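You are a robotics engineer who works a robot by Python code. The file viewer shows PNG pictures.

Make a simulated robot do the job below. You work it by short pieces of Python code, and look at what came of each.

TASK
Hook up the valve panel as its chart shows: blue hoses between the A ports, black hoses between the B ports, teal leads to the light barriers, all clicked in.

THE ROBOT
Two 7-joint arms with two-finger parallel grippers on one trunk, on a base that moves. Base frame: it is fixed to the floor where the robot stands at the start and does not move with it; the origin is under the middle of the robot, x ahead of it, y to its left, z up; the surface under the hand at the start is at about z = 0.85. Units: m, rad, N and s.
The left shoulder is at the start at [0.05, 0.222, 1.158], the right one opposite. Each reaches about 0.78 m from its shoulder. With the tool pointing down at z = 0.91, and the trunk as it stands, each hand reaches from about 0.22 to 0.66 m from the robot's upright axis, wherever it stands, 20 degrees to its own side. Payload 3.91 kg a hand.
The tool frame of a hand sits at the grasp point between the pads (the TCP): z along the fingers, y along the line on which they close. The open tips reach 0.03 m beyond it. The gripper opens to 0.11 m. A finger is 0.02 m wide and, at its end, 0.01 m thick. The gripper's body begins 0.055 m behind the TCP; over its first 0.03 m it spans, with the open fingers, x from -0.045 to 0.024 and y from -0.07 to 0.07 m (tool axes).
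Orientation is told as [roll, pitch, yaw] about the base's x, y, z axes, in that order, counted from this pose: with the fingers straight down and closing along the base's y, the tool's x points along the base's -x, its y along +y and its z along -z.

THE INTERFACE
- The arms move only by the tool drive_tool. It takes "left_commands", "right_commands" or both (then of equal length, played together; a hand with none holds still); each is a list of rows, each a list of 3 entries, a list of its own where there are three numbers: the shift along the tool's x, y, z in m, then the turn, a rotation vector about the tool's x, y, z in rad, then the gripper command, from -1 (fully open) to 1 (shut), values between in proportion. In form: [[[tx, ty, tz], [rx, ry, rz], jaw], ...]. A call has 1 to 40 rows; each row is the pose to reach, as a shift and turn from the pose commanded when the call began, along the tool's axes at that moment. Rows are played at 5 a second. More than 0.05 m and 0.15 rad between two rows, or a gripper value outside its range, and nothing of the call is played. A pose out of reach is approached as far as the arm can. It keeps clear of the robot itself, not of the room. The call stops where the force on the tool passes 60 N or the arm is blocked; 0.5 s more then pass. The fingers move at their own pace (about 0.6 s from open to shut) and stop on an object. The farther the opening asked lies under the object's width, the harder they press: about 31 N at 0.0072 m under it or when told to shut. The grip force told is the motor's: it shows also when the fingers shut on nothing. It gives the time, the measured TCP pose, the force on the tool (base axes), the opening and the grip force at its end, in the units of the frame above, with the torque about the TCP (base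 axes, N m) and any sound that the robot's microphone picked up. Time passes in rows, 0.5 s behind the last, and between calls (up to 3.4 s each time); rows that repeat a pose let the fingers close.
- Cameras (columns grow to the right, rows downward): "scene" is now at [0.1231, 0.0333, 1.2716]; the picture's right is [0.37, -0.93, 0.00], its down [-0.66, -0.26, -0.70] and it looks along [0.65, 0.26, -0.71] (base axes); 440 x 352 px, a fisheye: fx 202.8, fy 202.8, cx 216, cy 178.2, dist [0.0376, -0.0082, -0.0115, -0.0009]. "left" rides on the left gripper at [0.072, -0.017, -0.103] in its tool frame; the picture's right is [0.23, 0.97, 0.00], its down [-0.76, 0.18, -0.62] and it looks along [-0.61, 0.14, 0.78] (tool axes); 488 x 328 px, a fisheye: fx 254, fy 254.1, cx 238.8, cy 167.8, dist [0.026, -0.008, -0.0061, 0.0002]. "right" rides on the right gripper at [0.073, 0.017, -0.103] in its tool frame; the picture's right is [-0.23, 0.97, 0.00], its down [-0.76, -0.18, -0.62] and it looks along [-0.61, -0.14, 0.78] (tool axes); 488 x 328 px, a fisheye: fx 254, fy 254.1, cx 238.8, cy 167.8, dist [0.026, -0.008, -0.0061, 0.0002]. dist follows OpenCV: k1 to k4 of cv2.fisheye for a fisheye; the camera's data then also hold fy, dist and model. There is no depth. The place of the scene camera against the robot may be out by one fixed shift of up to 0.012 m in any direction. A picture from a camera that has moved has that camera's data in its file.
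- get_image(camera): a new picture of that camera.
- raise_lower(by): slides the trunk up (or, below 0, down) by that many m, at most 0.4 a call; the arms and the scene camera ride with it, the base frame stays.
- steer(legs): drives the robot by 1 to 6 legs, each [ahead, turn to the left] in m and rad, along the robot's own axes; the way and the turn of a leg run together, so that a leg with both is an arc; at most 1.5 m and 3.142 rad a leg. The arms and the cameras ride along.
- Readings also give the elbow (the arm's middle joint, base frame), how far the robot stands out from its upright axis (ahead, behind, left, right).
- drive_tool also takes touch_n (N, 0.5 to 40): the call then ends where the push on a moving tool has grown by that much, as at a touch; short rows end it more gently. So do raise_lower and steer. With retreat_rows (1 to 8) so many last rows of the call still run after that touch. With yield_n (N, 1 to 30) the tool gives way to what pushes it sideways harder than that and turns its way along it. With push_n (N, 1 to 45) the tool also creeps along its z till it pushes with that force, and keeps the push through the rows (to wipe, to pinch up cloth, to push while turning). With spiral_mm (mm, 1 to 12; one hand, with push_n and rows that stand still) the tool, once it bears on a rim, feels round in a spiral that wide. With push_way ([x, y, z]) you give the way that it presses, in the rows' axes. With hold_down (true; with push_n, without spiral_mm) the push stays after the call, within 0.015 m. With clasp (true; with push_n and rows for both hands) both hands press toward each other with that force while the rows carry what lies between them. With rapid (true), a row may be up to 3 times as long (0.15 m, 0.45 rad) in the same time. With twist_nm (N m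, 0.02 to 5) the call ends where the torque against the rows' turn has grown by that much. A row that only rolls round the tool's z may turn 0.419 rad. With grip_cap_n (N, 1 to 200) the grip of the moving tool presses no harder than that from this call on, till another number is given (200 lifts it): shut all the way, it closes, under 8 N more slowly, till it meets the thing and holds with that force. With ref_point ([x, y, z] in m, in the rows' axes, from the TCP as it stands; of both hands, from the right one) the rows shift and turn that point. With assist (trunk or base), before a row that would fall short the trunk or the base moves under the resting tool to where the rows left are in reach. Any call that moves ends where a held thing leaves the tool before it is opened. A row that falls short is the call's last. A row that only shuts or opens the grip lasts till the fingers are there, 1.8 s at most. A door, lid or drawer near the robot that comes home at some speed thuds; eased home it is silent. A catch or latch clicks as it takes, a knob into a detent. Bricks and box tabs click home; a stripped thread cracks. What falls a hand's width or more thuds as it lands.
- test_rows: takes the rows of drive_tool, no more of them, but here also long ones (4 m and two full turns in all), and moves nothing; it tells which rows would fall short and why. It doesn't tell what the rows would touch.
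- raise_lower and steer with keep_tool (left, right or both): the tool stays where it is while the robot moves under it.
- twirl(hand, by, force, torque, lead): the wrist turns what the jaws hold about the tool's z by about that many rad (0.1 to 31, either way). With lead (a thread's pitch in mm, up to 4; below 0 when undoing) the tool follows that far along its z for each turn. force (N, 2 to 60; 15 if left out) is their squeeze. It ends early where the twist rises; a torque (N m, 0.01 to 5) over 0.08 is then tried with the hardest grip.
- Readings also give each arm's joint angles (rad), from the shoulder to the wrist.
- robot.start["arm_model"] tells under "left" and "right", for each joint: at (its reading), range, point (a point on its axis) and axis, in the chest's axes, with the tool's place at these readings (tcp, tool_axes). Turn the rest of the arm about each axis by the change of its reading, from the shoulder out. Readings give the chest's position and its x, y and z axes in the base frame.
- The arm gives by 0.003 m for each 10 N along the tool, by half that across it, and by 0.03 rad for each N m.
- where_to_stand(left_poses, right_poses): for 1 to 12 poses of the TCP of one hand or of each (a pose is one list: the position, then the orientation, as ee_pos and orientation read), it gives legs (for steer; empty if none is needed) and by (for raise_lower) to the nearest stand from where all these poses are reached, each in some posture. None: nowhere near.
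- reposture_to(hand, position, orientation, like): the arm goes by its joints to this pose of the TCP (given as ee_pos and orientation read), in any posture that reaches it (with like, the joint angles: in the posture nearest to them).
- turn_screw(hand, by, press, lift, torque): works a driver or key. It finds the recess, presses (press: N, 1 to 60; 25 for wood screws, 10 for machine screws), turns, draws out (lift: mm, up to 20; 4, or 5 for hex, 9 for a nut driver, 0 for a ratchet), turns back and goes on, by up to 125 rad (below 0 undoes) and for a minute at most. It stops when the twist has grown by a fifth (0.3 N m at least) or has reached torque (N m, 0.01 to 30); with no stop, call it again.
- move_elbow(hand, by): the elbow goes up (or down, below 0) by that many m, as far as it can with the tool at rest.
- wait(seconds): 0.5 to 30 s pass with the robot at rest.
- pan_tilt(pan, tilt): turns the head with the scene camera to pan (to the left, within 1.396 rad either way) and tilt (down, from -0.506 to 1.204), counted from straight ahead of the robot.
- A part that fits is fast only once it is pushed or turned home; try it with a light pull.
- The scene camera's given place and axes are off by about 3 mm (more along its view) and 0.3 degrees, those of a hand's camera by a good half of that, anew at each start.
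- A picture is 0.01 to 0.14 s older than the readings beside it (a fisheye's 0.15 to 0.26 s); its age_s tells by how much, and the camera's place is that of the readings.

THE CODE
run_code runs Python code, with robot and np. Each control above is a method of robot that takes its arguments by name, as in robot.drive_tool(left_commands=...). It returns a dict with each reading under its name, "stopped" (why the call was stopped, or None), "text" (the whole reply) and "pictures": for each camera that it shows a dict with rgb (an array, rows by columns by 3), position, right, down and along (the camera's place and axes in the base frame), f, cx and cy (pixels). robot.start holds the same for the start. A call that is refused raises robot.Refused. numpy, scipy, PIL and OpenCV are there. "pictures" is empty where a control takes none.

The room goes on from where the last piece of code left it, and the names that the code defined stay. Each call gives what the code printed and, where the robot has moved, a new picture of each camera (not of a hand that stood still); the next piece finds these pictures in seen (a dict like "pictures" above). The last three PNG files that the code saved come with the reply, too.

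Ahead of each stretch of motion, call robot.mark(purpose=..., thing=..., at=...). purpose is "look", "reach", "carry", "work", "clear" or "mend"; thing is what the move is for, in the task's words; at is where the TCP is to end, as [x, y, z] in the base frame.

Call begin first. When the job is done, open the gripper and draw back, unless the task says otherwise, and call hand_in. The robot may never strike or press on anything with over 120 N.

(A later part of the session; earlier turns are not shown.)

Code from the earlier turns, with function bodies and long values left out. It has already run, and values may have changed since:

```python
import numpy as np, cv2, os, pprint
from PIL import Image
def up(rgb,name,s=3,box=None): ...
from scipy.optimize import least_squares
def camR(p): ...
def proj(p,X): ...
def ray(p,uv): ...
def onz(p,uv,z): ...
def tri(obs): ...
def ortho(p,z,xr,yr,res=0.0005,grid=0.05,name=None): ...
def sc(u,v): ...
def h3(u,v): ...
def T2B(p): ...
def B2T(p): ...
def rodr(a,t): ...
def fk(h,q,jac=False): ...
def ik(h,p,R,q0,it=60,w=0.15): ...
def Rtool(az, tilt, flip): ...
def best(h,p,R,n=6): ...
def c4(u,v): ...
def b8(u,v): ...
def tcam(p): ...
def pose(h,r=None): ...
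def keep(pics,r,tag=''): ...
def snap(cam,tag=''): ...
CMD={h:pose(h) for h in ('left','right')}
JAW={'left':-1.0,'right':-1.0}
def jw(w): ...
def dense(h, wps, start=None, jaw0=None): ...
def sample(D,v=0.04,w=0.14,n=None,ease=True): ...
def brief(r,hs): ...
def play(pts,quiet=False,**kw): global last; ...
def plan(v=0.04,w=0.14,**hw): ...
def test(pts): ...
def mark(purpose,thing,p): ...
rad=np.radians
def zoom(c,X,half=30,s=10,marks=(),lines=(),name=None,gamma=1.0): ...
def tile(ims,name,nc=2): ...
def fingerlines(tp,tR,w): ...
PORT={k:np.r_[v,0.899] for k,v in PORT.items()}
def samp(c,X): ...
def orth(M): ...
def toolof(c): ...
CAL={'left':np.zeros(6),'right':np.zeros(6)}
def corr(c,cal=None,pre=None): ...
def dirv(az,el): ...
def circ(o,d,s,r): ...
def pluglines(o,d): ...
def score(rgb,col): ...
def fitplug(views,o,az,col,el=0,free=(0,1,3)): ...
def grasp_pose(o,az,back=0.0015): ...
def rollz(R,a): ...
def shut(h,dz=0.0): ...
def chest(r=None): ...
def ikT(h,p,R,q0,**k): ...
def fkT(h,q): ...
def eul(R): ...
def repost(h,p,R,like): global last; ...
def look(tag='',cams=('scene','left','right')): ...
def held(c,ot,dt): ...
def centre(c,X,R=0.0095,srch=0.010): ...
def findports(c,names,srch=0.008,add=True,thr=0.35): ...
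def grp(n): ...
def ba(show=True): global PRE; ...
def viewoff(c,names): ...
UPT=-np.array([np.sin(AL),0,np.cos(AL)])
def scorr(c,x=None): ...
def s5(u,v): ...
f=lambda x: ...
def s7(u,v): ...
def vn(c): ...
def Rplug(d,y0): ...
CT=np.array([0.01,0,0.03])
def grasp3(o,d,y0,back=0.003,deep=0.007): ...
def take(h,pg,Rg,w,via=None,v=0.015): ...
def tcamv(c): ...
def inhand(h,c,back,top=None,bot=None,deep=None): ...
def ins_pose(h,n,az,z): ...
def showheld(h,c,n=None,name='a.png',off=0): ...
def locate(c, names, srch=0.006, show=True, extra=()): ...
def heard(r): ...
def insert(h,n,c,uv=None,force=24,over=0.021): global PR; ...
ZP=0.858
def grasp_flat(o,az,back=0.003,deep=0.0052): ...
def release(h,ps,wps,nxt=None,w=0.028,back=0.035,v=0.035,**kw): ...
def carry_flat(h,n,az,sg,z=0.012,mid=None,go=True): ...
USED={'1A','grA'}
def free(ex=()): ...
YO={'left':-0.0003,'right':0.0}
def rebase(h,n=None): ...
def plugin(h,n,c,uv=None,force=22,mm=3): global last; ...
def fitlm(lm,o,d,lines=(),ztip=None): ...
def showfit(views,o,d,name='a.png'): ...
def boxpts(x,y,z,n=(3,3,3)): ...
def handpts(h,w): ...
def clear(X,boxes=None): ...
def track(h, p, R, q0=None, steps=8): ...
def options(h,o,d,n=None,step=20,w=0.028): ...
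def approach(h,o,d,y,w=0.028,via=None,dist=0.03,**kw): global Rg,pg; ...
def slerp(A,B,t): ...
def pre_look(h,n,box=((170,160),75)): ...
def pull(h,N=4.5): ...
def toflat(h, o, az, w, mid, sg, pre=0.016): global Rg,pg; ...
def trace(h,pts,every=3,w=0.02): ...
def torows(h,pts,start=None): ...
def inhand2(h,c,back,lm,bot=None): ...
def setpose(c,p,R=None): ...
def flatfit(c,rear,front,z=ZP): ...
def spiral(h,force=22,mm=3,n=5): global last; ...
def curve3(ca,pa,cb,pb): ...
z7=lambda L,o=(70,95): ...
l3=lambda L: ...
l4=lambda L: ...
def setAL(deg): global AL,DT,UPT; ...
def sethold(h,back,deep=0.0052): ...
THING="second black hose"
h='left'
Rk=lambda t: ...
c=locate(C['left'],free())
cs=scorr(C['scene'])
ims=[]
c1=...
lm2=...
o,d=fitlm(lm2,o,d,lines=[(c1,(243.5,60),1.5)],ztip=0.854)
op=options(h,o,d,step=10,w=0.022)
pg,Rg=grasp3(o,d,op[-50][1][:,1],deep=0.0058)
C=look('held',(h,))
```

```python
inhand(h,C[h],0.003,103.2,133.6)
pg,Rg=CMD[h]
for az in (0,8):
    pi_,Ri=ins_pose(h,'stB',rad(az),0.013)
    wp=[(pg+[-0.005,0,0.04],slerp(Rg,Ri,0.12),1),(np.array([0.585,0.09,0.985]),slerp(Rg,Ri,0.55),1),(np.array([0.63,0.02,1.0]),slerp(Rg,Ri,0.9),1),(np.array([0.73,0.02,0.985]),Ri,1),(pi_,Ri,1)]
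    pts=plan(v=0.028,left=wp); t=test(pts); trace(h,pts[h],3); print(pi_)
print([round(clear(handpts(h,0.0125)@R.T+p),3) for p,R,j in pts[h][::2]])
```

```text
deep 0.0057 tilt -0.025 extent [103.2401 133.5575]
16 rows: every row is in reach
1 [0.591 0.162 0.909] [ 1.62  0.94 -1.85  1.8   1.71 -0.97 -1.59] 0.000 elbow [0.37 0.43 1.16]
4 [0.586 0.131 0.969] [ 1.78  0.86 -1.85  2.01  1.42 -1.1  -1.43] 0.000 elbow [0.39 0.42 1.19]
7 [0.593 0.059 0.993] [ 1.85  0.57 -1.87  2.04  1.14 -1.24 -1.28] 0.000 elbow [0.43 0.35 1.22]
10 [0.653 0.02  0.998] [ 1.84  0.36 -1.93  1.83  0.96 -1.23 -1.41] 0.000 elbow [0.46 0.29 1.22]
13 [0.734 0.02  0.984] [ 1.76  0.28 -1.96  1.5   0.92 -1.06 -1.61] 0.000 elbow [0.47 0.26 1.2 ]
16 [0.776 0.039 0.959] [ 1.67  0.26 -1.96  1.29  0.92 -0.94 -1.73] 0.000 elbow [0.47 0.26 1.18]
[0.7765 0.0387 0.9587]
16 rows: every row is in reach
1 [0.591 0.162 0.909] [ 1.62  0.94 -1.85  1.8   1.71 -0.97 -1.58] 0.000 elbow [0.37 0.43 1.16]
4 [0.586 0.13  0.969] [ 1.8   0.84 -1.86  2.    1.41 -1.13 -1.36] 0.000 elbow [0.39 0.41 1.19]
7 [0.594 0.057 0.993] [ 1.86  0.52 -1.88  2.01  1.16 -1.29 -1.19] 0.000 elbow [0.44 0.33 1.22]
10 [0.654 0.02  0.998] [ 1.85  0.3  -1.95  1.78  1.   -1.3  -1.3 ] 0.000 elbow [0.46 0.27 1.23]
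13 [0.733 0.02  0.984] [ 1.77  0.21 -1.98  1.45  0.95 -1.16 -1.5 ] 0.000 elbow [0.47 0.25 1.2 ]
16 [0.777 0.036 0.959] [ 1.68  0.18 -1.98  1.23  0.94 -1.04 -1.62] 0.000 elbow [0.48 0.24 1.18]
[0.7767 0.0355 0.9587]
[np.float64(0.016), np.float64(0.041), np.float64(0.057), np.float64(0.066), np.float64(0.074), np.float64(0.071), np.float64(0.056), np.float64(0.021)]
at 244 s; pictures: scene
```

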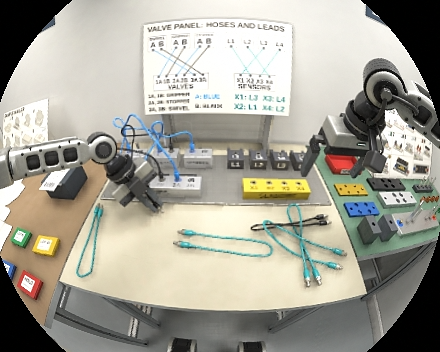

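```python
pi_,Ri=ins_pose(h,'stB',rad(4),0.013)
wp=[(pg+[-0.005,0,0.04],slerp(Rg,Ri,0.12),1),(np.array([0.585,0.09,0.985]),slerp(Rg,Ri,0.55),1),(np.array([0.63,0.02,1.0]),slerp(Rg,Ri,0.9),1),(np.array([0.73,0.02,0.985]),Ri,1),(pi_,Ri,1)]
mark("carry",THING+" to the stopper's B port",pi_); r=play(plan(v=0.024,left=wp))
c=pre_look(h,'stB')
```

```text
left p [0.7754 0.0363 0.9563] dp [-1.2 -0.8 -2.4] dR [-0.     0.    -0.004] F [-0.9 -0.7 -0.4] w 0.0128 g 31.5 q [ 1.7   0.21 -2.02  1.26  0.96 -0.96 -1.65]
t 247.8 chest [ 0.1272 -0.0171  1.1534] stopped None ["left joints allow a turn about the tool's z of: [1.571, -5.76]"]
located by ['L1', 'L2', 'L3', 'L4'] shift [ 0.5  0.6 -0.8  0.8 -0.1  4.5] res [-0.   0.2  0.  -0.  -0.1 -0.2  0.  -0.1]
at 249 s; pictures: scene, left, a.png
```

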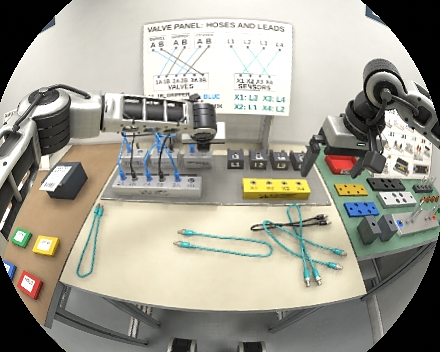

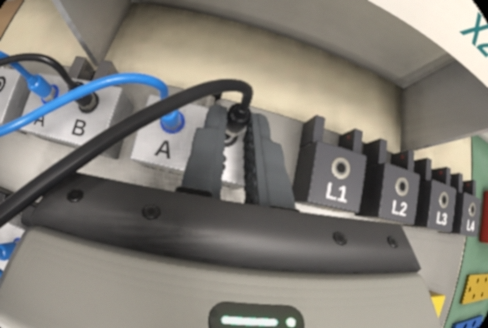

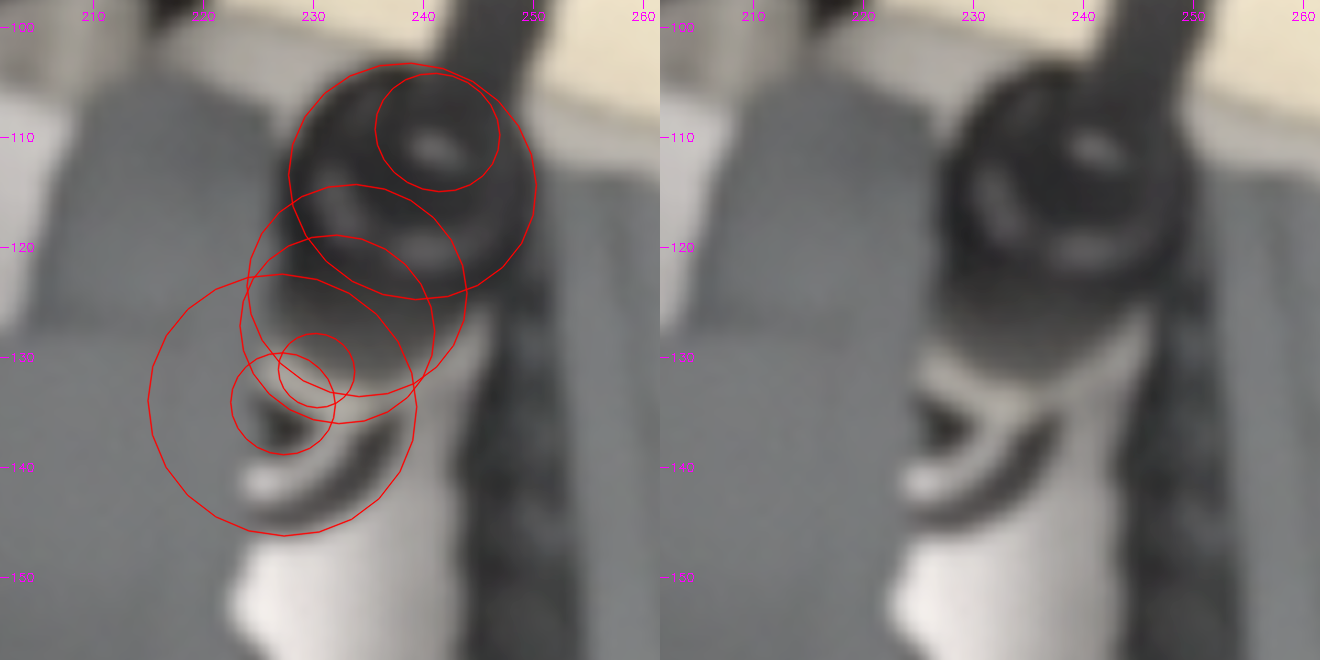

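```python
inhand(h,c,0.003,103.2,133.0)
r,c2=plugin(h,'stB',c,uv=(226.5,134.1)); print(heard(r))
if 'snap' in r['text']:
    Fz,ps=pull(h)
```

```text
deep 0.0056 tilt -0.002 extent [103.2037 132.996 ]
correction [ -0.1   1.  -12. ] turn [-0.001  0.021  0.   ]
left p [0.7742 0.0381 0.9337] dp [ -2.5   0.8 -14.5] dR [ 0.003 -0.032  0.001] F [-1.4 -0.1  2.2] w 0.0128 g 31.1 q [ 1.66  0.2  -2.03  1.25  0.89 -0.94 -1.61]
t 254.1 chest [ 0.1252 -0.0164  1.1521] stopped stopped in row 5 (left hand): it sank and bears again, or is held from two sides; the commanded pose is now the measured one ["left joints allow a turn about the tool's z of: [1.571, -5.76]", 'the left tool went since the first touch: [-0.0011, -0.0005, -0.007]', 'heard: snap', 'stopped in row 5 (left hand): it sank and bears again, or is held from two sides; the commanded pose is now the measured one']
tip rel. port [  0.2   1.4 -10.5]
['heard: snap']
pull [-2.6 -0.6 -6.5] []
at 255 s; pictures: scene, left
```

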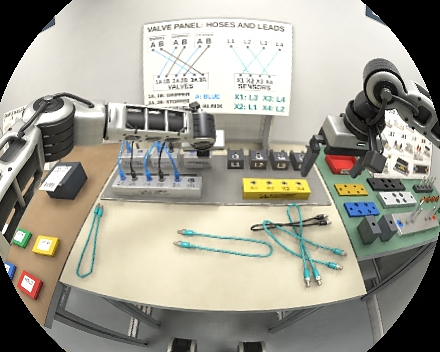

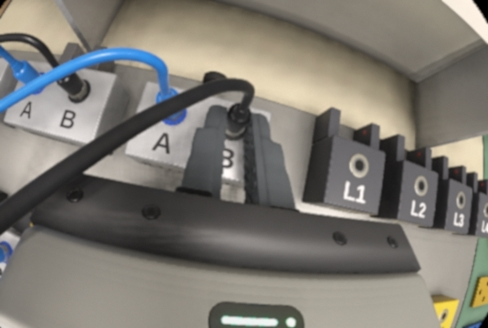

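```python
USED.add('stB'); ps_L=ps
C=look('b3',('right','scene')); cr=locate(C['right'],free()); cs=scorr(C['scene'])
a_=zoom(cr,(190,42),30,10); 
b_=ortho(cr,ZP,(0.5,0.65),(-0.34,-0.05),res=0.0003,grid=0.05)
Image.fromarray(a_).save('a.png'); Image.fromarray(b_).save('b.png')
ortho(cs,ZP,(0.36,0.66),(-0.45,0.12),res=0.0005,grid=0.05,name='c.png');
```

```text
located by ['3B', 'X1', 'X2', 'X3', 'X4', 'L2', 'L3', 'L4'] shift [ 0.1  0.4  0.7  1.5 -0.   0.2] res [ 0.3 -0.1 -0.2  0.2  0.1  0.   0.1  0.1  0.  -0.1 -0.1 -0.2  0.  -0.  -0.1  0.1]
at 255 s; pictures: a.png, b.png, c.png
```

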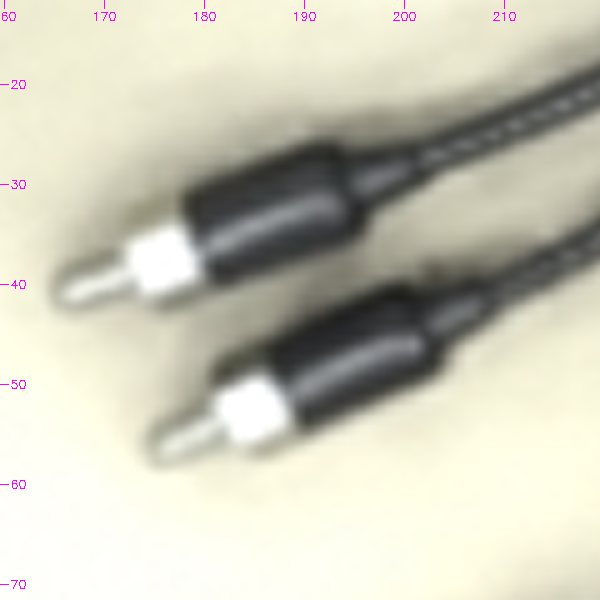

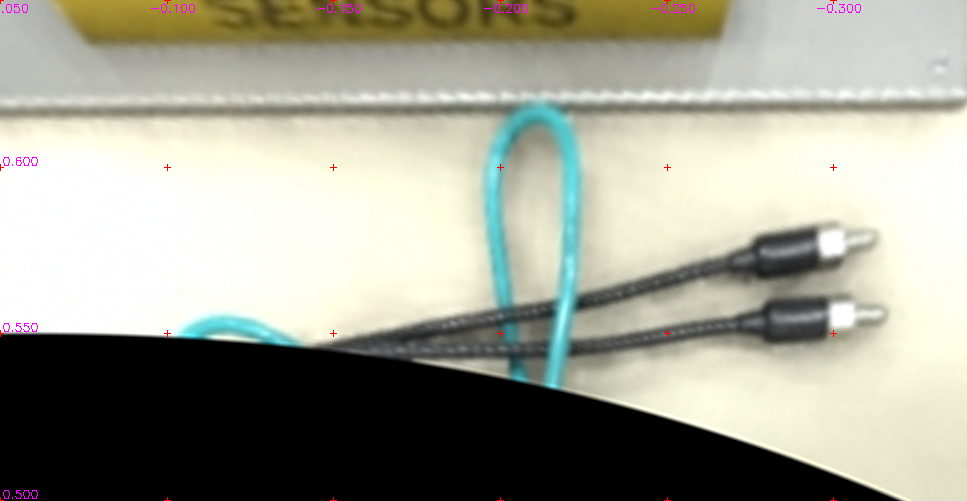

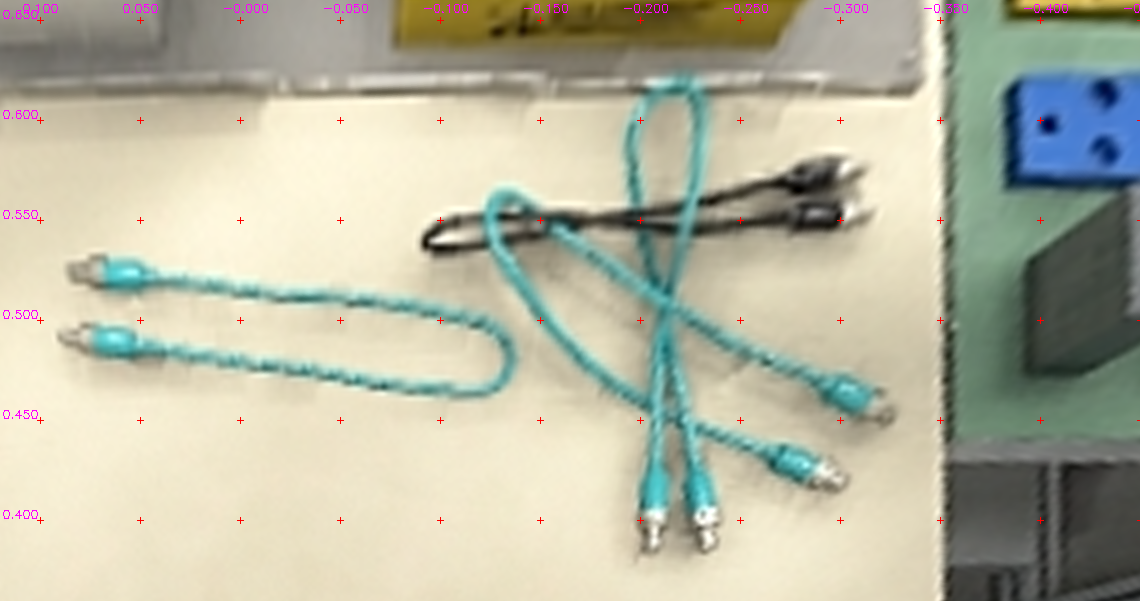

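```python
ortho(cr,0.852,(0.46,0.70),(-0.60,-0.24),res=0.0004,grid=0.05,name='a.png')
ortho(cs,0.852,(0.40,0.70),(-0.60,-0.24),res=0.0004,grid=0.05,name='b.png')
oA,azA=flatfit(cr,(201.8,44.7),(188,51))
oB,azB=flatfit(cr,(194.6,30.3),(179.3,35.6))
print(np.linalg.norm(oA-oB))
```

```text
[ 0.5749 -0.2862 -1.3936] [ 0.3 -0.2 -0.3  0.2]
[ 0.5541 -0.2887 -1.519 ] [ 0.2 -0.1 -0.2  0.1]
0.020941212360963253
at 255 s; pictures: a.png, b.png
```

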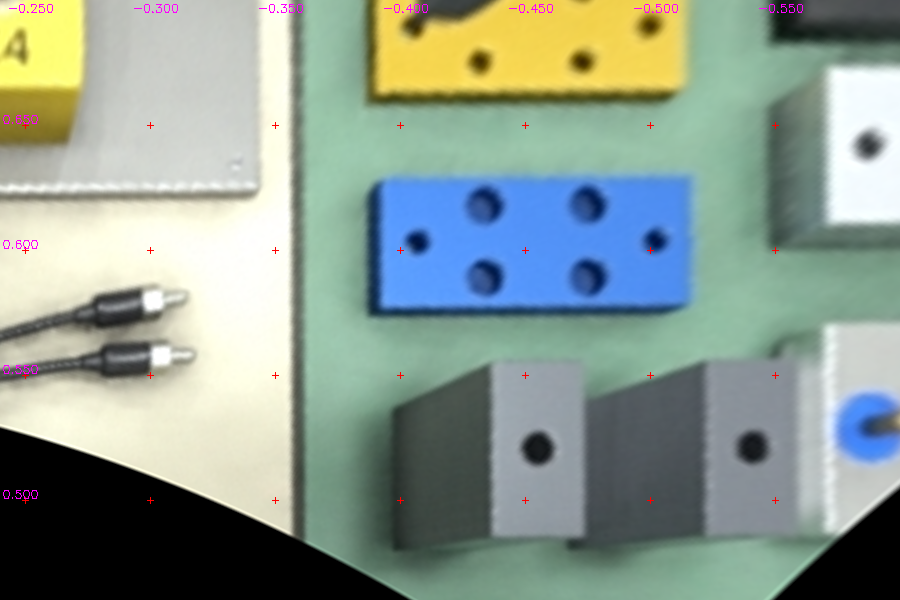

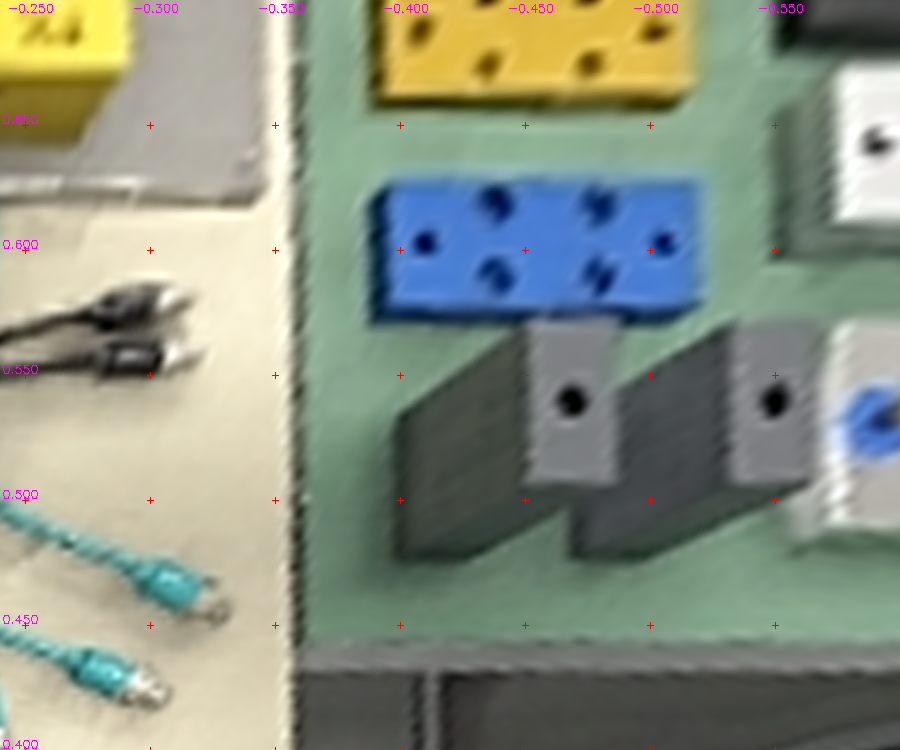

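```python
setAL(20); h='right'
sethold('right',0.0065)
pg,Rg=grasp_flat(oA,azA,back=0.0065); print(pg)
R0=CMD[h][1]
wp=[(pg+[0,-0.02,0.08],slerp(R0,Rg,0.8),jw(0.03)),(pg+[0,-0.035,0.02],Rg,jw(0.014)),(pg,Rg,jw(0.014)),(pg+[0,-0.17,0.05],Rg,1)]
pts=plan(v=0.03,right=wp); t=test(pts); trace(h,pts[h],2)
print(t['text'][:1500])
```

```text
[ 0.5736 -0.279   0.8844]
19 rows: every row is in reach
1 [ 0.553 -0.245  1.049] [ 1.78  0.99 -1.53  2.05 -1.62  1.6  -2.01] 0.000 elbow [ 0.35 -0.48  1.19]
3 [ 0.562 -0.259  1.039] [ 1.77  0.97 -1.58  2.02 -1.68  1.63 -1.76] 0.000 elbow [ 0.35 -0.48  1.19]
5 [ 0.569 -0.274  1.017] [ 1.75  0.95 -1.63  1.98 -1.74  1.65 -1.5 ] 0.000 elbow [ 0.36 -0.47  1.18]
7 [ 0.573 -0.288  0.988] [ 1.7   0.93 -1.68  1.94 -1.8   1.66 -1.25] 0.000 elbow [ 0.36 -0.47  1.18]
9 [ 0.574 -0.304  0.95 ] [ 1.63  0.92 -1.73  1.88 -1.85  1.65 -1.  ] 0.000 elbow [ 0.37 -0.47  1.16]
11 [ 0.574 -0.307  0.897] [ 1.53  0.87 -1.78  1.8  -1.9   1.59 -0.79] 0.000 elbow [ 0.38 -0.46  1.14]
13 [ 0.574 -0.307  0.89 ] [ 1.52  0.86 -1.79  1.79 -1.91  1.58 -0.79] 0.000 elbow [ 0.38 -0.46  1.14]
15 [ 0.574 -0.365  0.907] [ 1.57  1.01 -1.79  1.79 -1.91  1.56 -0.94] 0.000 elbow [ 0.35 -0.48  1.15]
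17 [ 0.574 -0.423  0.925] [ 1.61  1.13 -1.78  1.74 -1.9   1.54 -1.12] 0.000 elbow [ 0.32 -0.5   1.15]
19 [ 0.574 -0.449  0.934] [ 1.63  1.17 -1.77  1.7  -1.9   1.54 -1.2 ] 0.000 elbow [ 0.3  -0.51  1.16]
every row is in reach
at 255 s; pictures: scene
```

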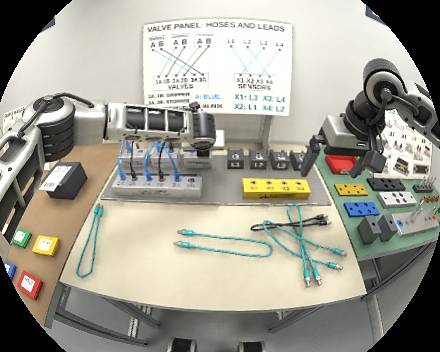

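```python
def corner_pose(o,az,s,lat,z,tilt):
    # pose with the fingers' low corner at s along the lying plug, lat to its left, at height z
    R=Rtool(az,rad(tilt),0); P=o+s*dirv(az,0)+lat*dirv(az+np.pi/2,0); P[2]=z
    return P-R@CT,R
p1,R1=corner_pose(oA,azA,0.018,0,0.8538,10)
wr=[(p1+[-0.005,0.015,0.09],slerp(R0,R1,0.75),jw(0.04)),(p1+[0,0,0.017],R1,jw(0.012))]
Rl=CMD['left'][1]; Rw=Rtool(0,rad(35),1)
pl=ps_L-0.035*Rl[:,2]
wl=[(np.array([0.69,0.02,1.03]),Rl,jw(0.024)),(np.array([0.59,0.04,1.07]),slerp(Rl,Rw,0.6),jw(0.028)),(np.array([0.54,0.15,1.06]),Rw,jw(0.028)),(np.array([0.53,0.25,1.04]),Rw,jw(0.028))]
THING="second black hose"
r=release('left',ps_L,None,w=0.023)
THING="third black hose"
pts=plan(v=0.03,left=wl,right=wr); t=test(pts)
if 'every row' in t['text']:
    mark("reach",THING,p1); r=play(pts)
    C=look('b3pre',('right','scene')); c=locate(C['right'],free())
    zoom(c,oA+[-0.008,-0.015,0],45,10,lines=pluglines(oA,dirv(azA,0))+pluglines(oB,dirv(azB,0))+fingerlines(c['tp'],c['tR'],r['right_opening'] if 'right_opening' in r else 0.012),name='a.png')
```

```text
released, F [ 0.8 -0.3  0.2] []
16 rows: every row is in reach
left p [0.5301 0.2516 1.0411] dp [0.1 1.6 1.1] dR [-0.001  0.008  0.   ] F [-0.5 -0.4 -0.4] w 0.0276 g 0.1 q [ 2.11  1.34 -1.95  2.39  1.23 -1.29 -2.03]
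right p [ 0.578  -0.309   0.8999] dp [-0.9 -0.5 -2.2] dR [-0.004  0.     0.002] F [0.5 0.2 0.6] w 0.0122 g 0.0 q [ 1.5   0.93 -1.69  1.75 -1.78  1.52 -0.92]
t 260.6 chest [ 0.1265 -0.0167  1.1513] stopped None ["left joints allow a turn about the tool's z of: [0.873, -5.061]", "right joints allow a turn about the tool's z of: [4.014, -2.094]"]
located by ['X4'] shift [ 0.6  1.3  0.3  0.2 -0.2  0.3] res [ 0.1 -0. ]
at 261 s; pictures: scene, right, left, a.png
```

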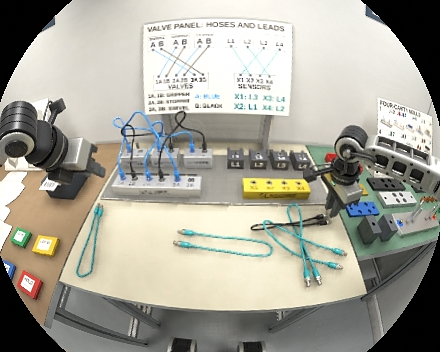

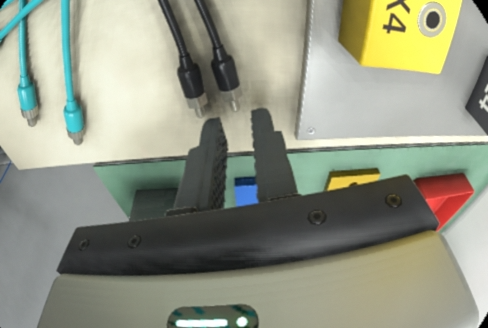

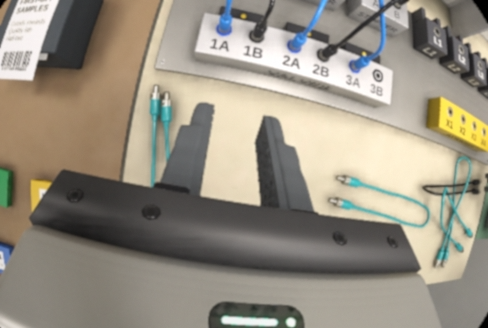

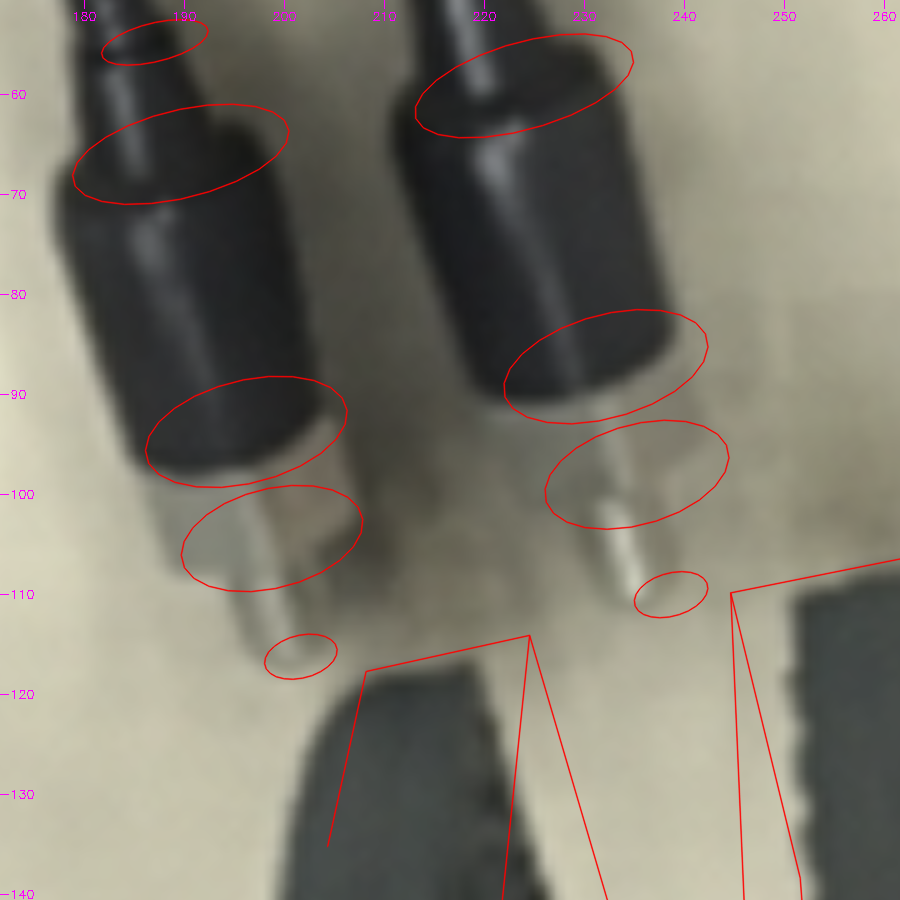

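```python
print([k for k in r if 'right' in k])
print({k:r[k] for k in r if 'right' in k and ('open' in k or 'grip' in k)})
C=look('b3pre',('right','left')); c=locate(C['right'],free())
a_=zoom(c,(235,140),45,7,lines=fingerlines(c['tp'],c['tR'],0.0122))
cl=C['left']; b_=zoom(cl,(235,140),45,7,lines=fingerlines(cl['tp'],cl['tR'],0.0276))
tile([a_,b_],'a.png')
print(CAL)
```

```text
['right_ee_pos', 'right_orientation', 'right_contact_force', 'right_wrist_torque', 'right_width', 'right_finger_force', 'right_joint angles', 'right_elbow', "right joints allow a turn about the tool's z of"]
{}
located by ['X4'] shift [ 0.6  1.3  0.3  0.2 -0.2  0.3] res [ 0.1 -0. ]
{'left': array([-0.0011,  0.0027, -0.0005, -0.0007, -0.0011,  0.0005]), 'right': array([ 0.    ,  0.0002,  0.0001,  0.    , -0.0002,  0.0007])}
at 261 s; pictures: a.png
```

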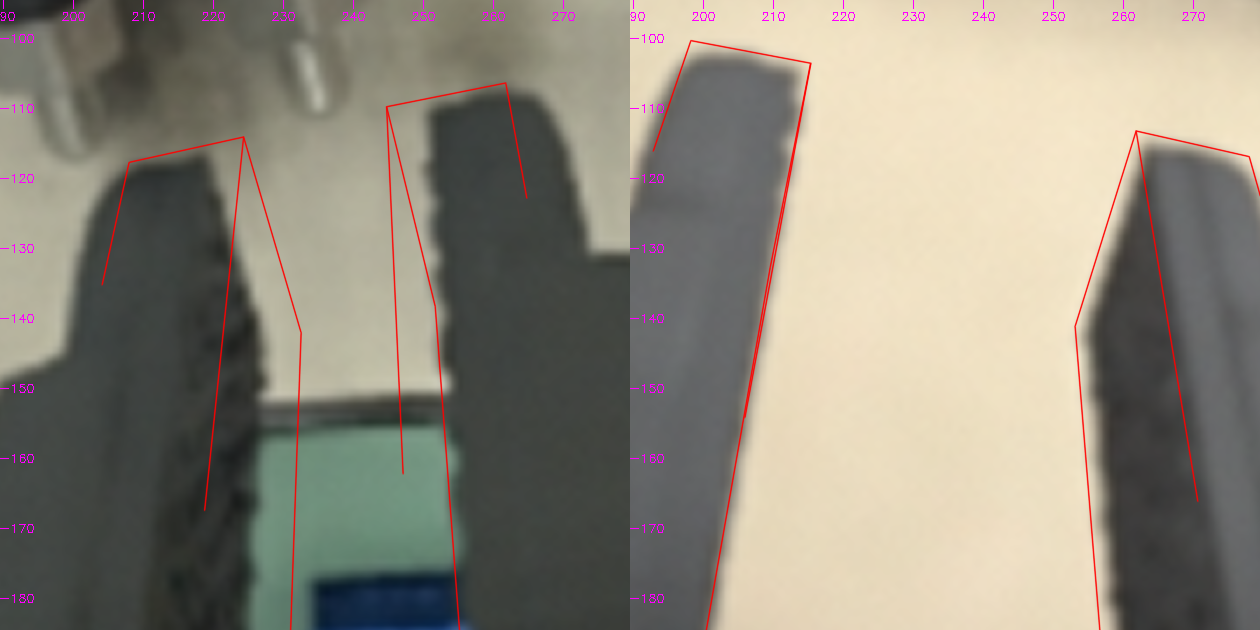

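```python
L=fingerlines(cr['tp'],cr['tR'],0.11)
tile([zoom(cr,(150,145),30,10,lines=L),zoom(cr,(340,110),30,10,lines=L)],'a.png')
g=robot.get_image(camera='right'); print(g['text']); print({k:v for k,v in g['pictures']['right'].items() if k!='rgb'}); print(r['right_width'], JAW)
```

```text
taken
{'position': array([ 0.6146, -0.0693,  0.9905]), 'right': array([0.9788, 0.2015, 0.0387]), 'down': array([ 0.1051, -0.6544,  0.7488]), 'along': array([ 0.1762, -0.7288, -0.6617]), 'f': 254.0, 'cx': 238.8, 'cy': 167.8, 'fy': 254.1, 'dist': array([ 0.026 , -0.008 , -0.0061,  0.0002]), 'model': 'fisheye', 'age_s': 0.2}
0.0122 {'left': np.float64(0.49090909090909085), 'right': np.float64(0.7818181818181817)}
at 261 s; pictures: a.png
```

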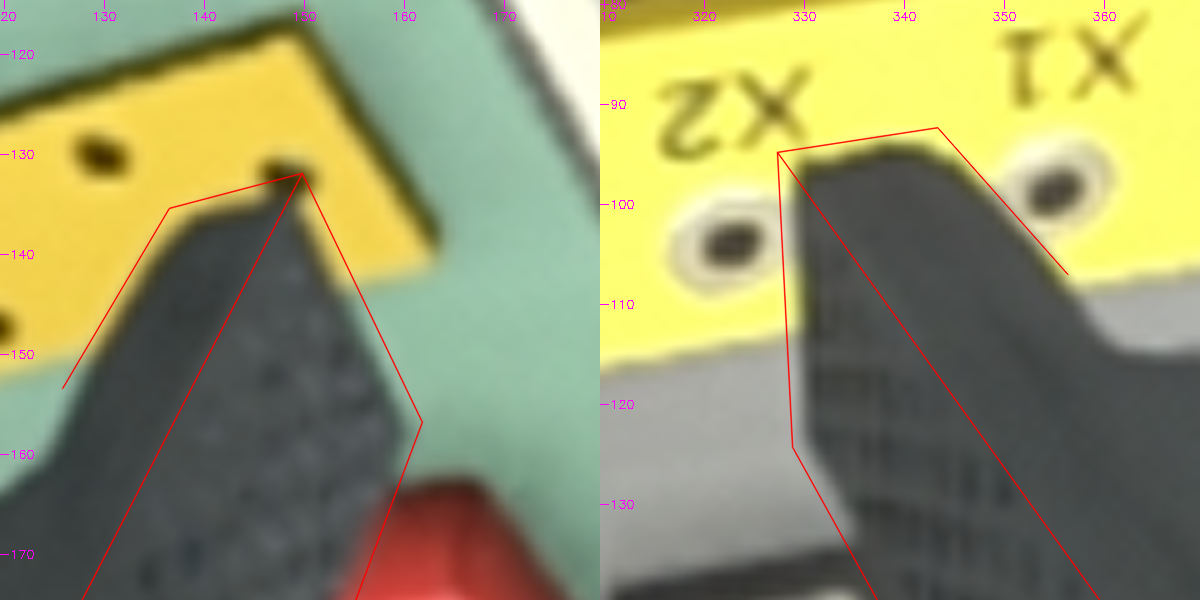

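```python
def flatfit3(c,lms,o,az,z=ZP):
    f=lambda x:np.ravel([proj(c,np.r_[x[:2],z]+s*dirv(x[2],0))-uv for s,uv in lms])
    s=least_squares(f,np.r_[o[:2],az],x_scale=[.001,.001,.05]); print(s.x,s.fun.round(1)); return np.r_[s.x[:2],z],s.x[2]
oA2,azA2=flatfit3(c,[(-0.0095,(222,60)),(0.0095,(229,85.6)),(0.027,(235.6,110))],oA,azA)
oB2,azB2=flatfit3(c,[(-0.0095,(187.8,67.3)),(0.0095,(194.3,92.3)),(0.027,(199.8,116.2))],oB,azB)
dA=dirv(azA2,0); nA=dirv(azA2+np.pi/2,0); dB=dirv(azB2,0)
for s in (-0.0095,0,0.0175,0.027): X=oB2+s*dB-oA2; print(s,'B along',round(X@dA,4),'lat',round(X@nA,4))
zoom(c,oA+[-0.008,-0.015,0],45,10,lines=pluglines(oA2,dA)+pluglines(oB2,dB),name='a.png');
```

```text
[ 0.5735 -0.286  -1.4143] [-0.3 -1.2  0.4  1.4 -0.   0. ]
[ 0.553  -0.2887 -1.5198] [-0.1 -1.3  0.   1.4  0.1  0.1]
-0.0095 B along -0.01 lat -0.0197
0 B along -0.0006 lat -0.0207
0.0175 B along 0.0168 lat -0.0225
0.027 B along 0.0263 lat -0.0235
at 261 s; pictures: a.png
```

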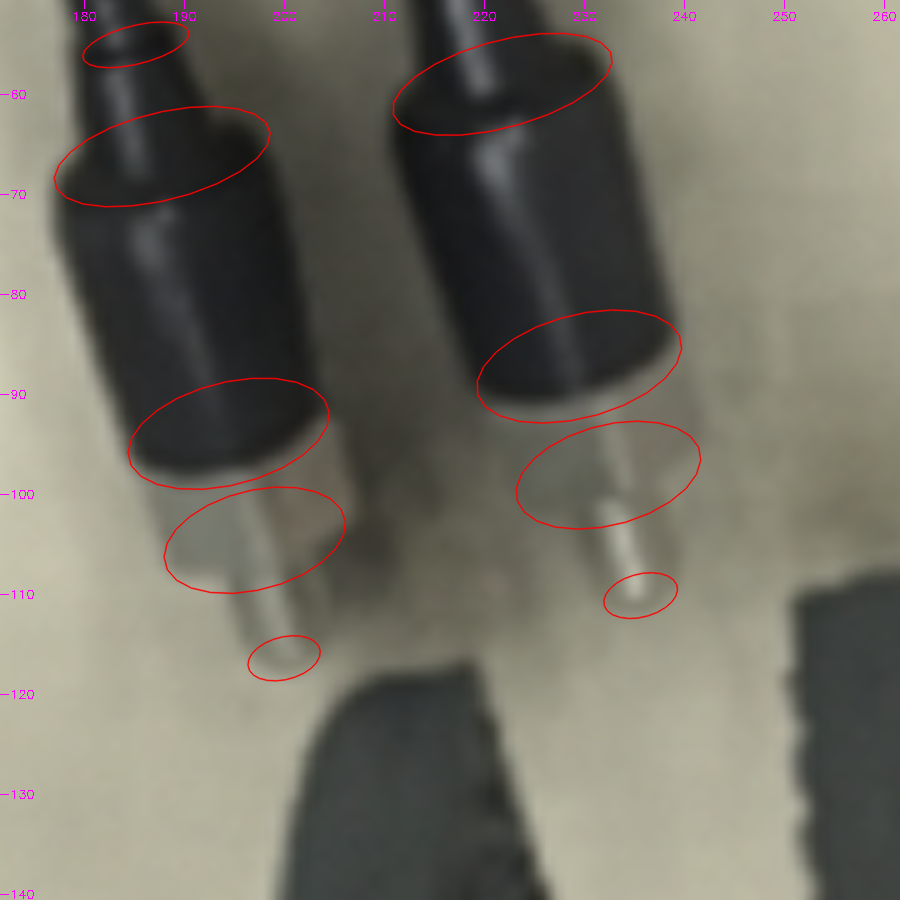

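```python
h='right'; CMD[h]=(c['tp'],CMD[h][1])
cp=lambda s,lat,z,t,w:(*corner_pose(oA2,azA2,s,lat,z,t),jw(w))
j0=0.012
rows=[cp(0.0195,0,0.862,10,j0),cp(0.0195,0,0.856,10,j0),cp(0.0195,0,0.8535,10,j0),cp(0.019,-0.003,0.8535,10,0.018),cp(0.018,-0.007,0.8535,10,0.025),cp(0.017,-0.010,0.8535,10,0.033),cp(0.017,-0.010,0.8535,10,0.033),
      cp(0.017,-0.005,0.8535,11,0.025),cp(0.016,0,0.8535,12,0.016)]
mark("reach",THING,rows[2][0]); r=play({h:rows})
C=look('b3sw',('right',)); c=locate(C['right'],free())
zoom(c,oA+[-0.008,-0.005,0],50,9,lines=pluglines(oA2,dA)+pluglines(oB2,dB)+fingerlines(c['tp'],c['tR'],0.016),name='a.png');
```

```text
right p [ 0.5778 -0.3051  0.8841] dp [ 1.2  0.2 -0.8] dR [-0.003 -0.     0.003] F [ 0.  -0.3 -0.3] w 0.0162 g 0.1 q [ 1.47  0.9  -1.71  1.74 -1.83  1.51 -0.86]
t 262.9 chest [ 0.1265 -0.0168  1.1513] stopped None ["right joints allow a turn about the tool's z of: [3.84, -2.094]"]
located by ['X4'] shift [ 1.1  0.5  1.   0.3 -0.4 -0.1] res [ 0.1 -0. ]
at 263 s; pictures: scene, right, a.png
```

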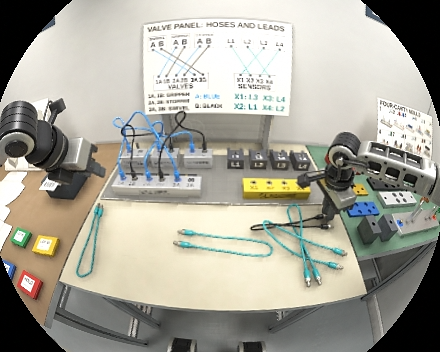

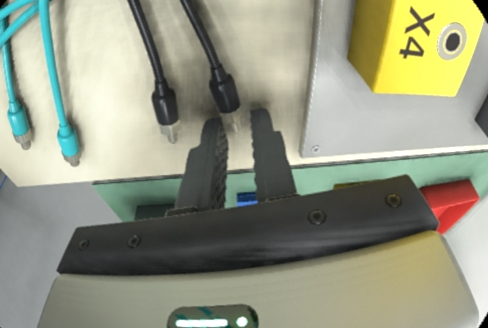

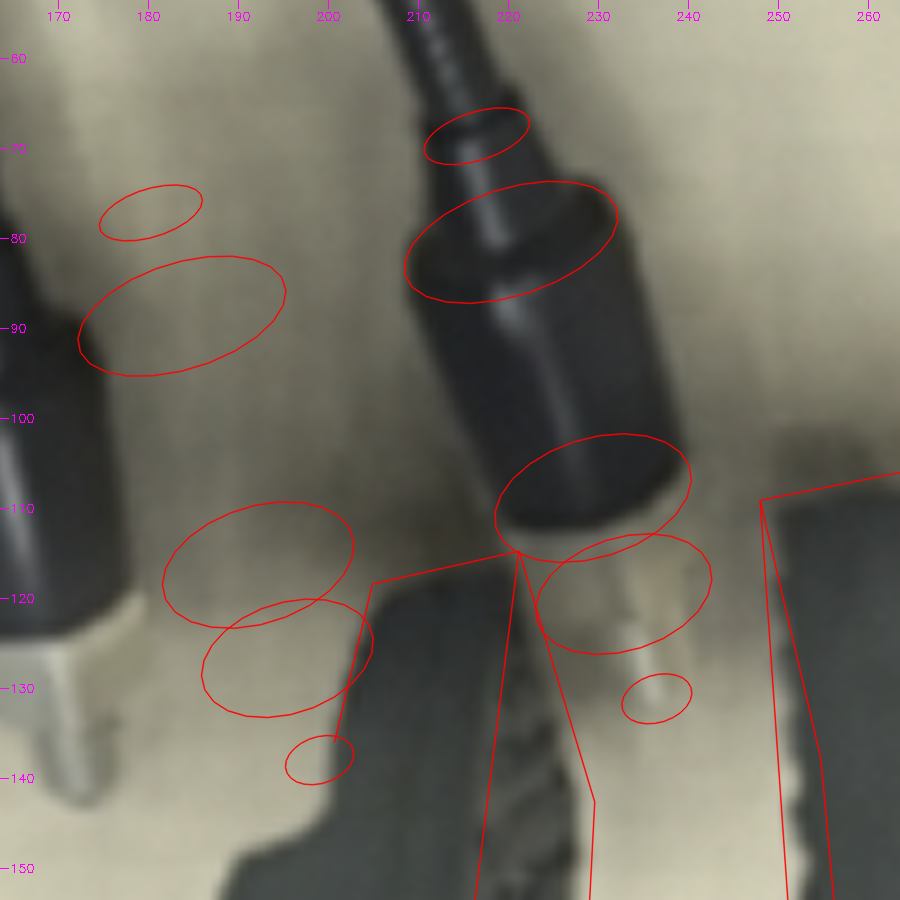

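```python
CMD[h]=(c['tp'],CMD[h][1])
pg,Rg=grasp_flat(oA2-0.0005*dA,azA2,back=0.0065)
p0,R0=CMD[h]
rows=[(p0+(pg-p0)*t+[0,0,dz],slerp(R0,Rg,t),jw(0.021)) for t,dz in ((0.2,0.001),(0.5,0.001),(0.8,0.0007),(1,0),(1,0))]+[(pg,Rg,1.0)]*3
r=play({h:rows})
C=look('b3held',('right',)); sethold(h,0.0065); showheld(h,C[h])
```

```text
right p [ 0.5731 -0.2776  0.8816] dp [ 0.9  0.6 -2.8] dR [-0.003  0.003 -0.   ] F [ 0.1 -0.   0.3] w 0.0123 g 31.1 q [ 1.48  0.78 -1.75  1.77 -1.92  1.61 -0.71]
t 265.1 chest [ 0.1265 -0.0167  1.1513] stopped None ["right joints allow a turn about the tool's z of: [3.84, -2.269]"]
at 265 s; pictures: scene, right, a.png
```

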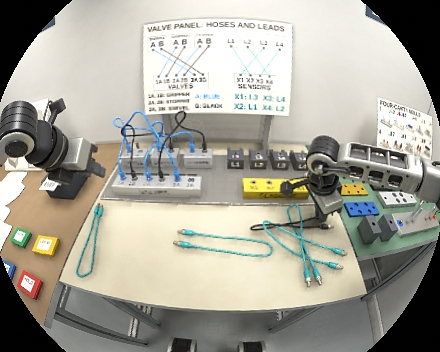

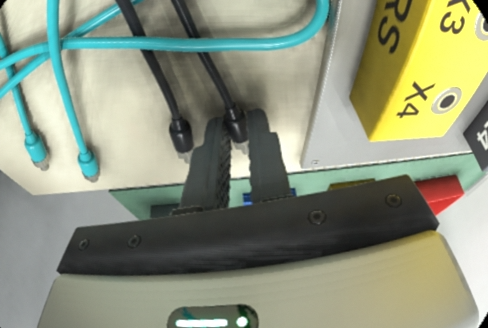

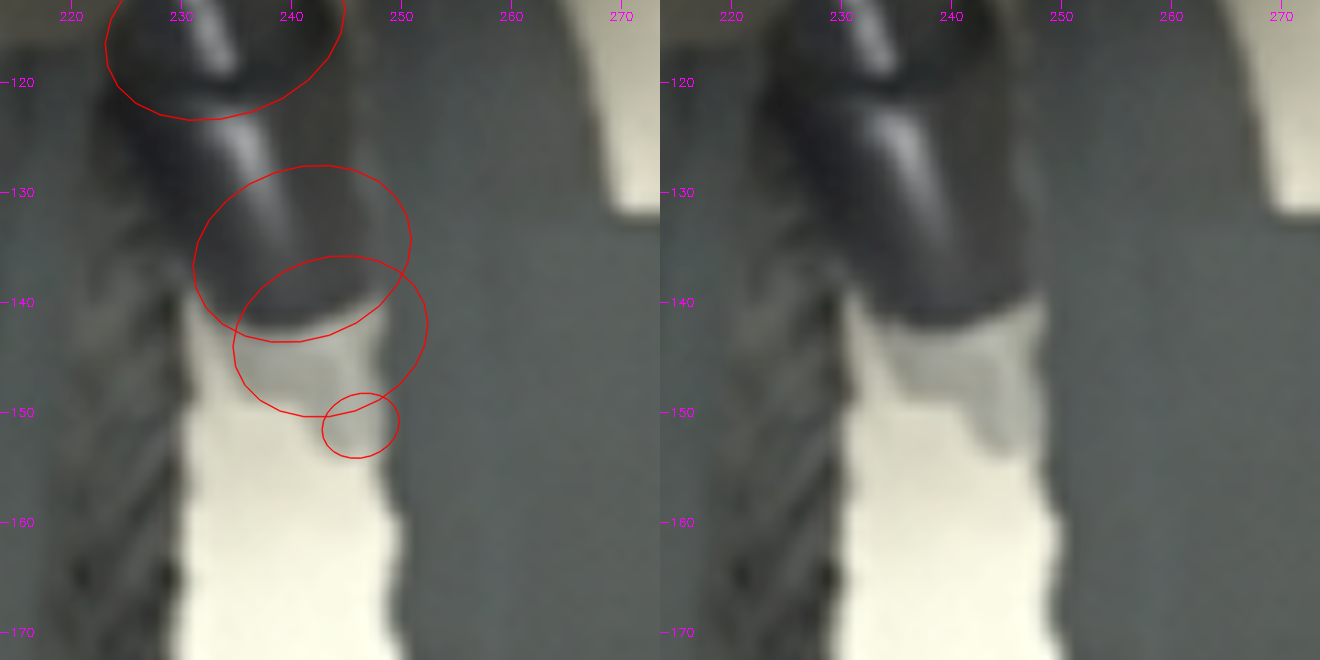

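```python
YO['right']=-0.0007
pe=np.array([0.585,-0.43,0.925])
mark("carry",THING+" out of the teal loops",pe)
r=play(plan(v=0.016,right=[(pg+[0.003,-0.035,0.012],Rg,1),(pg+[0.008,-0.08,0.028],Rg,1),(pe,Rg,1)]))
C=look('b3out',('right','scene'))
zoom(C['scene'],(315,235),65,8,name='a.png');
Image.fromarray(cv2.resize(C['right']['rgb'],None,fx=2,fy=2,interpolation=cv2.INTER_CUBIC)).save('b.png')
```

```text
right p [ 0.5844 -0.4307  0.9247] dp [-0.6 -0.7 -0.3] dR [-0.005  0.001  0.002] F [ 0.5  0.6 -0.6] w 0.0123 g 30.7 q [ 1.56  1.1  -1.72  1.66 -1.92  1.55 -1.14]
t 268.0 chest [ 0.1263 -0.0169  1.1541] stopped None ["right joints allow a turn about the tool's z of: [4.189, -1.745]"]
at 268 s; pictures: scene, right, a.png, b.png
```

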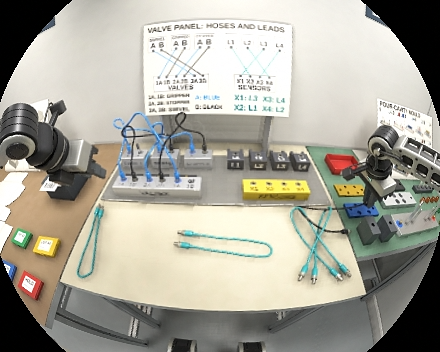

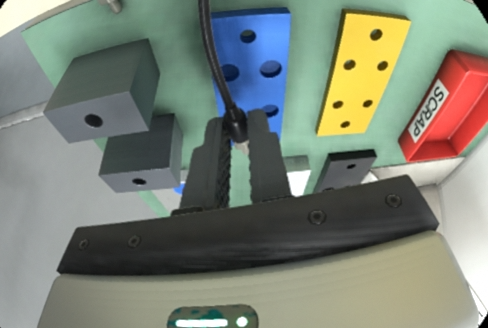

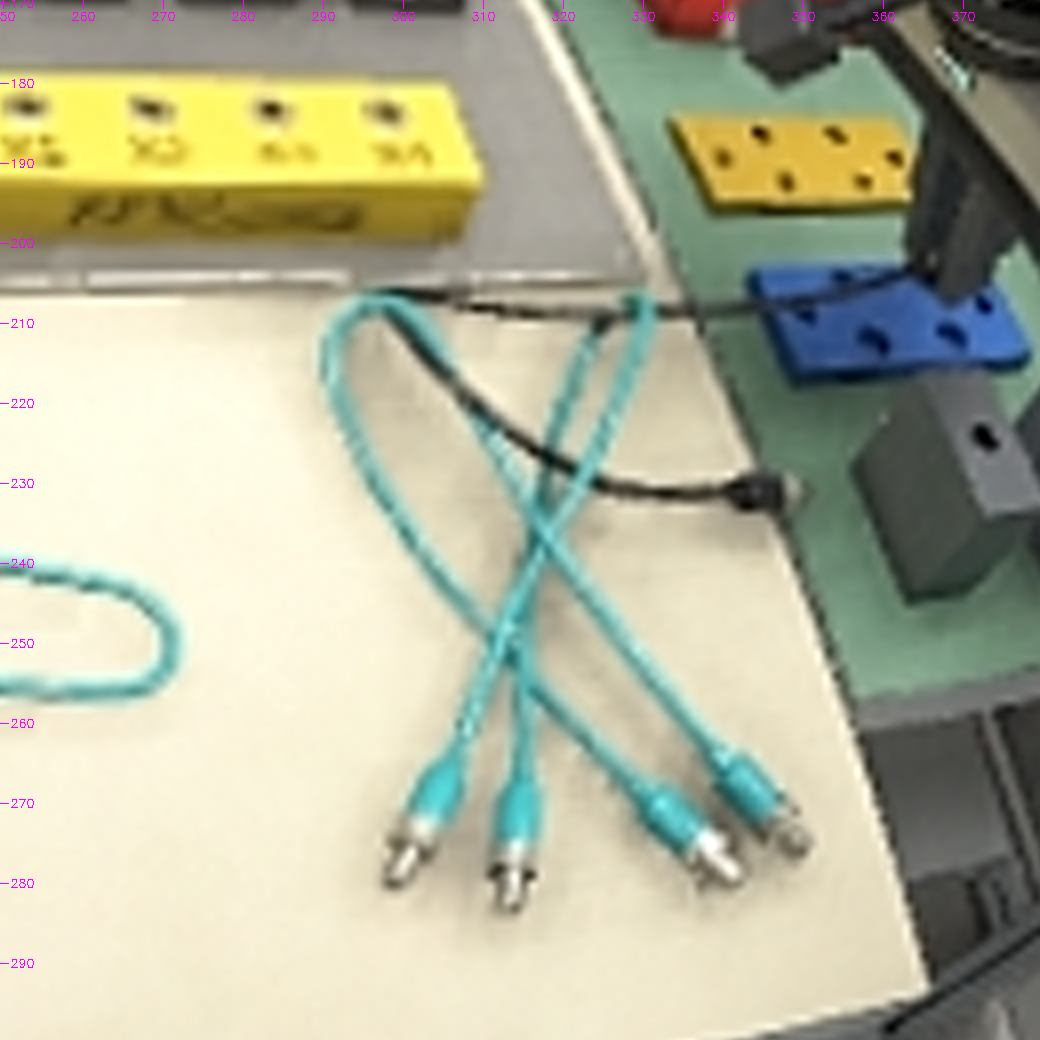

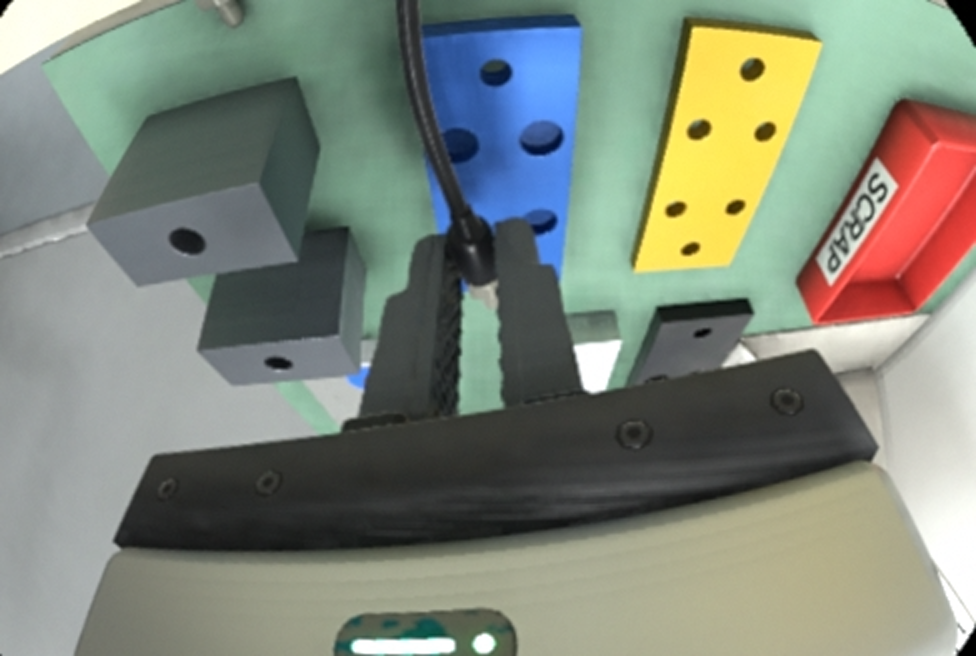

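```python
C=look('b3out',('left','scene')); cl=locate(C['left'],free()); cs=scorr(C['scene'])
tile([zoom(cl,(450,215),45,7,gamma=0.9),zoom(cs,(312,222),30,10.5 if False else 10)[:630] if False else cv2.resize(zoom(cs,(312,222),30,11),(630,630))],'a.png')
zoom(cs,(300,213),16,28,name='b.png');
```

```text
located by ['3B', 'X1', 'X2', 'X3'] shift [-0.4 -0.4 -0.2  0.1  0.5  0.5] res [ 0.1  0.2 -0.  -0.1  0.   0.  -0.  -0.1]
at 268 s; pictures: a.png, b.png
```

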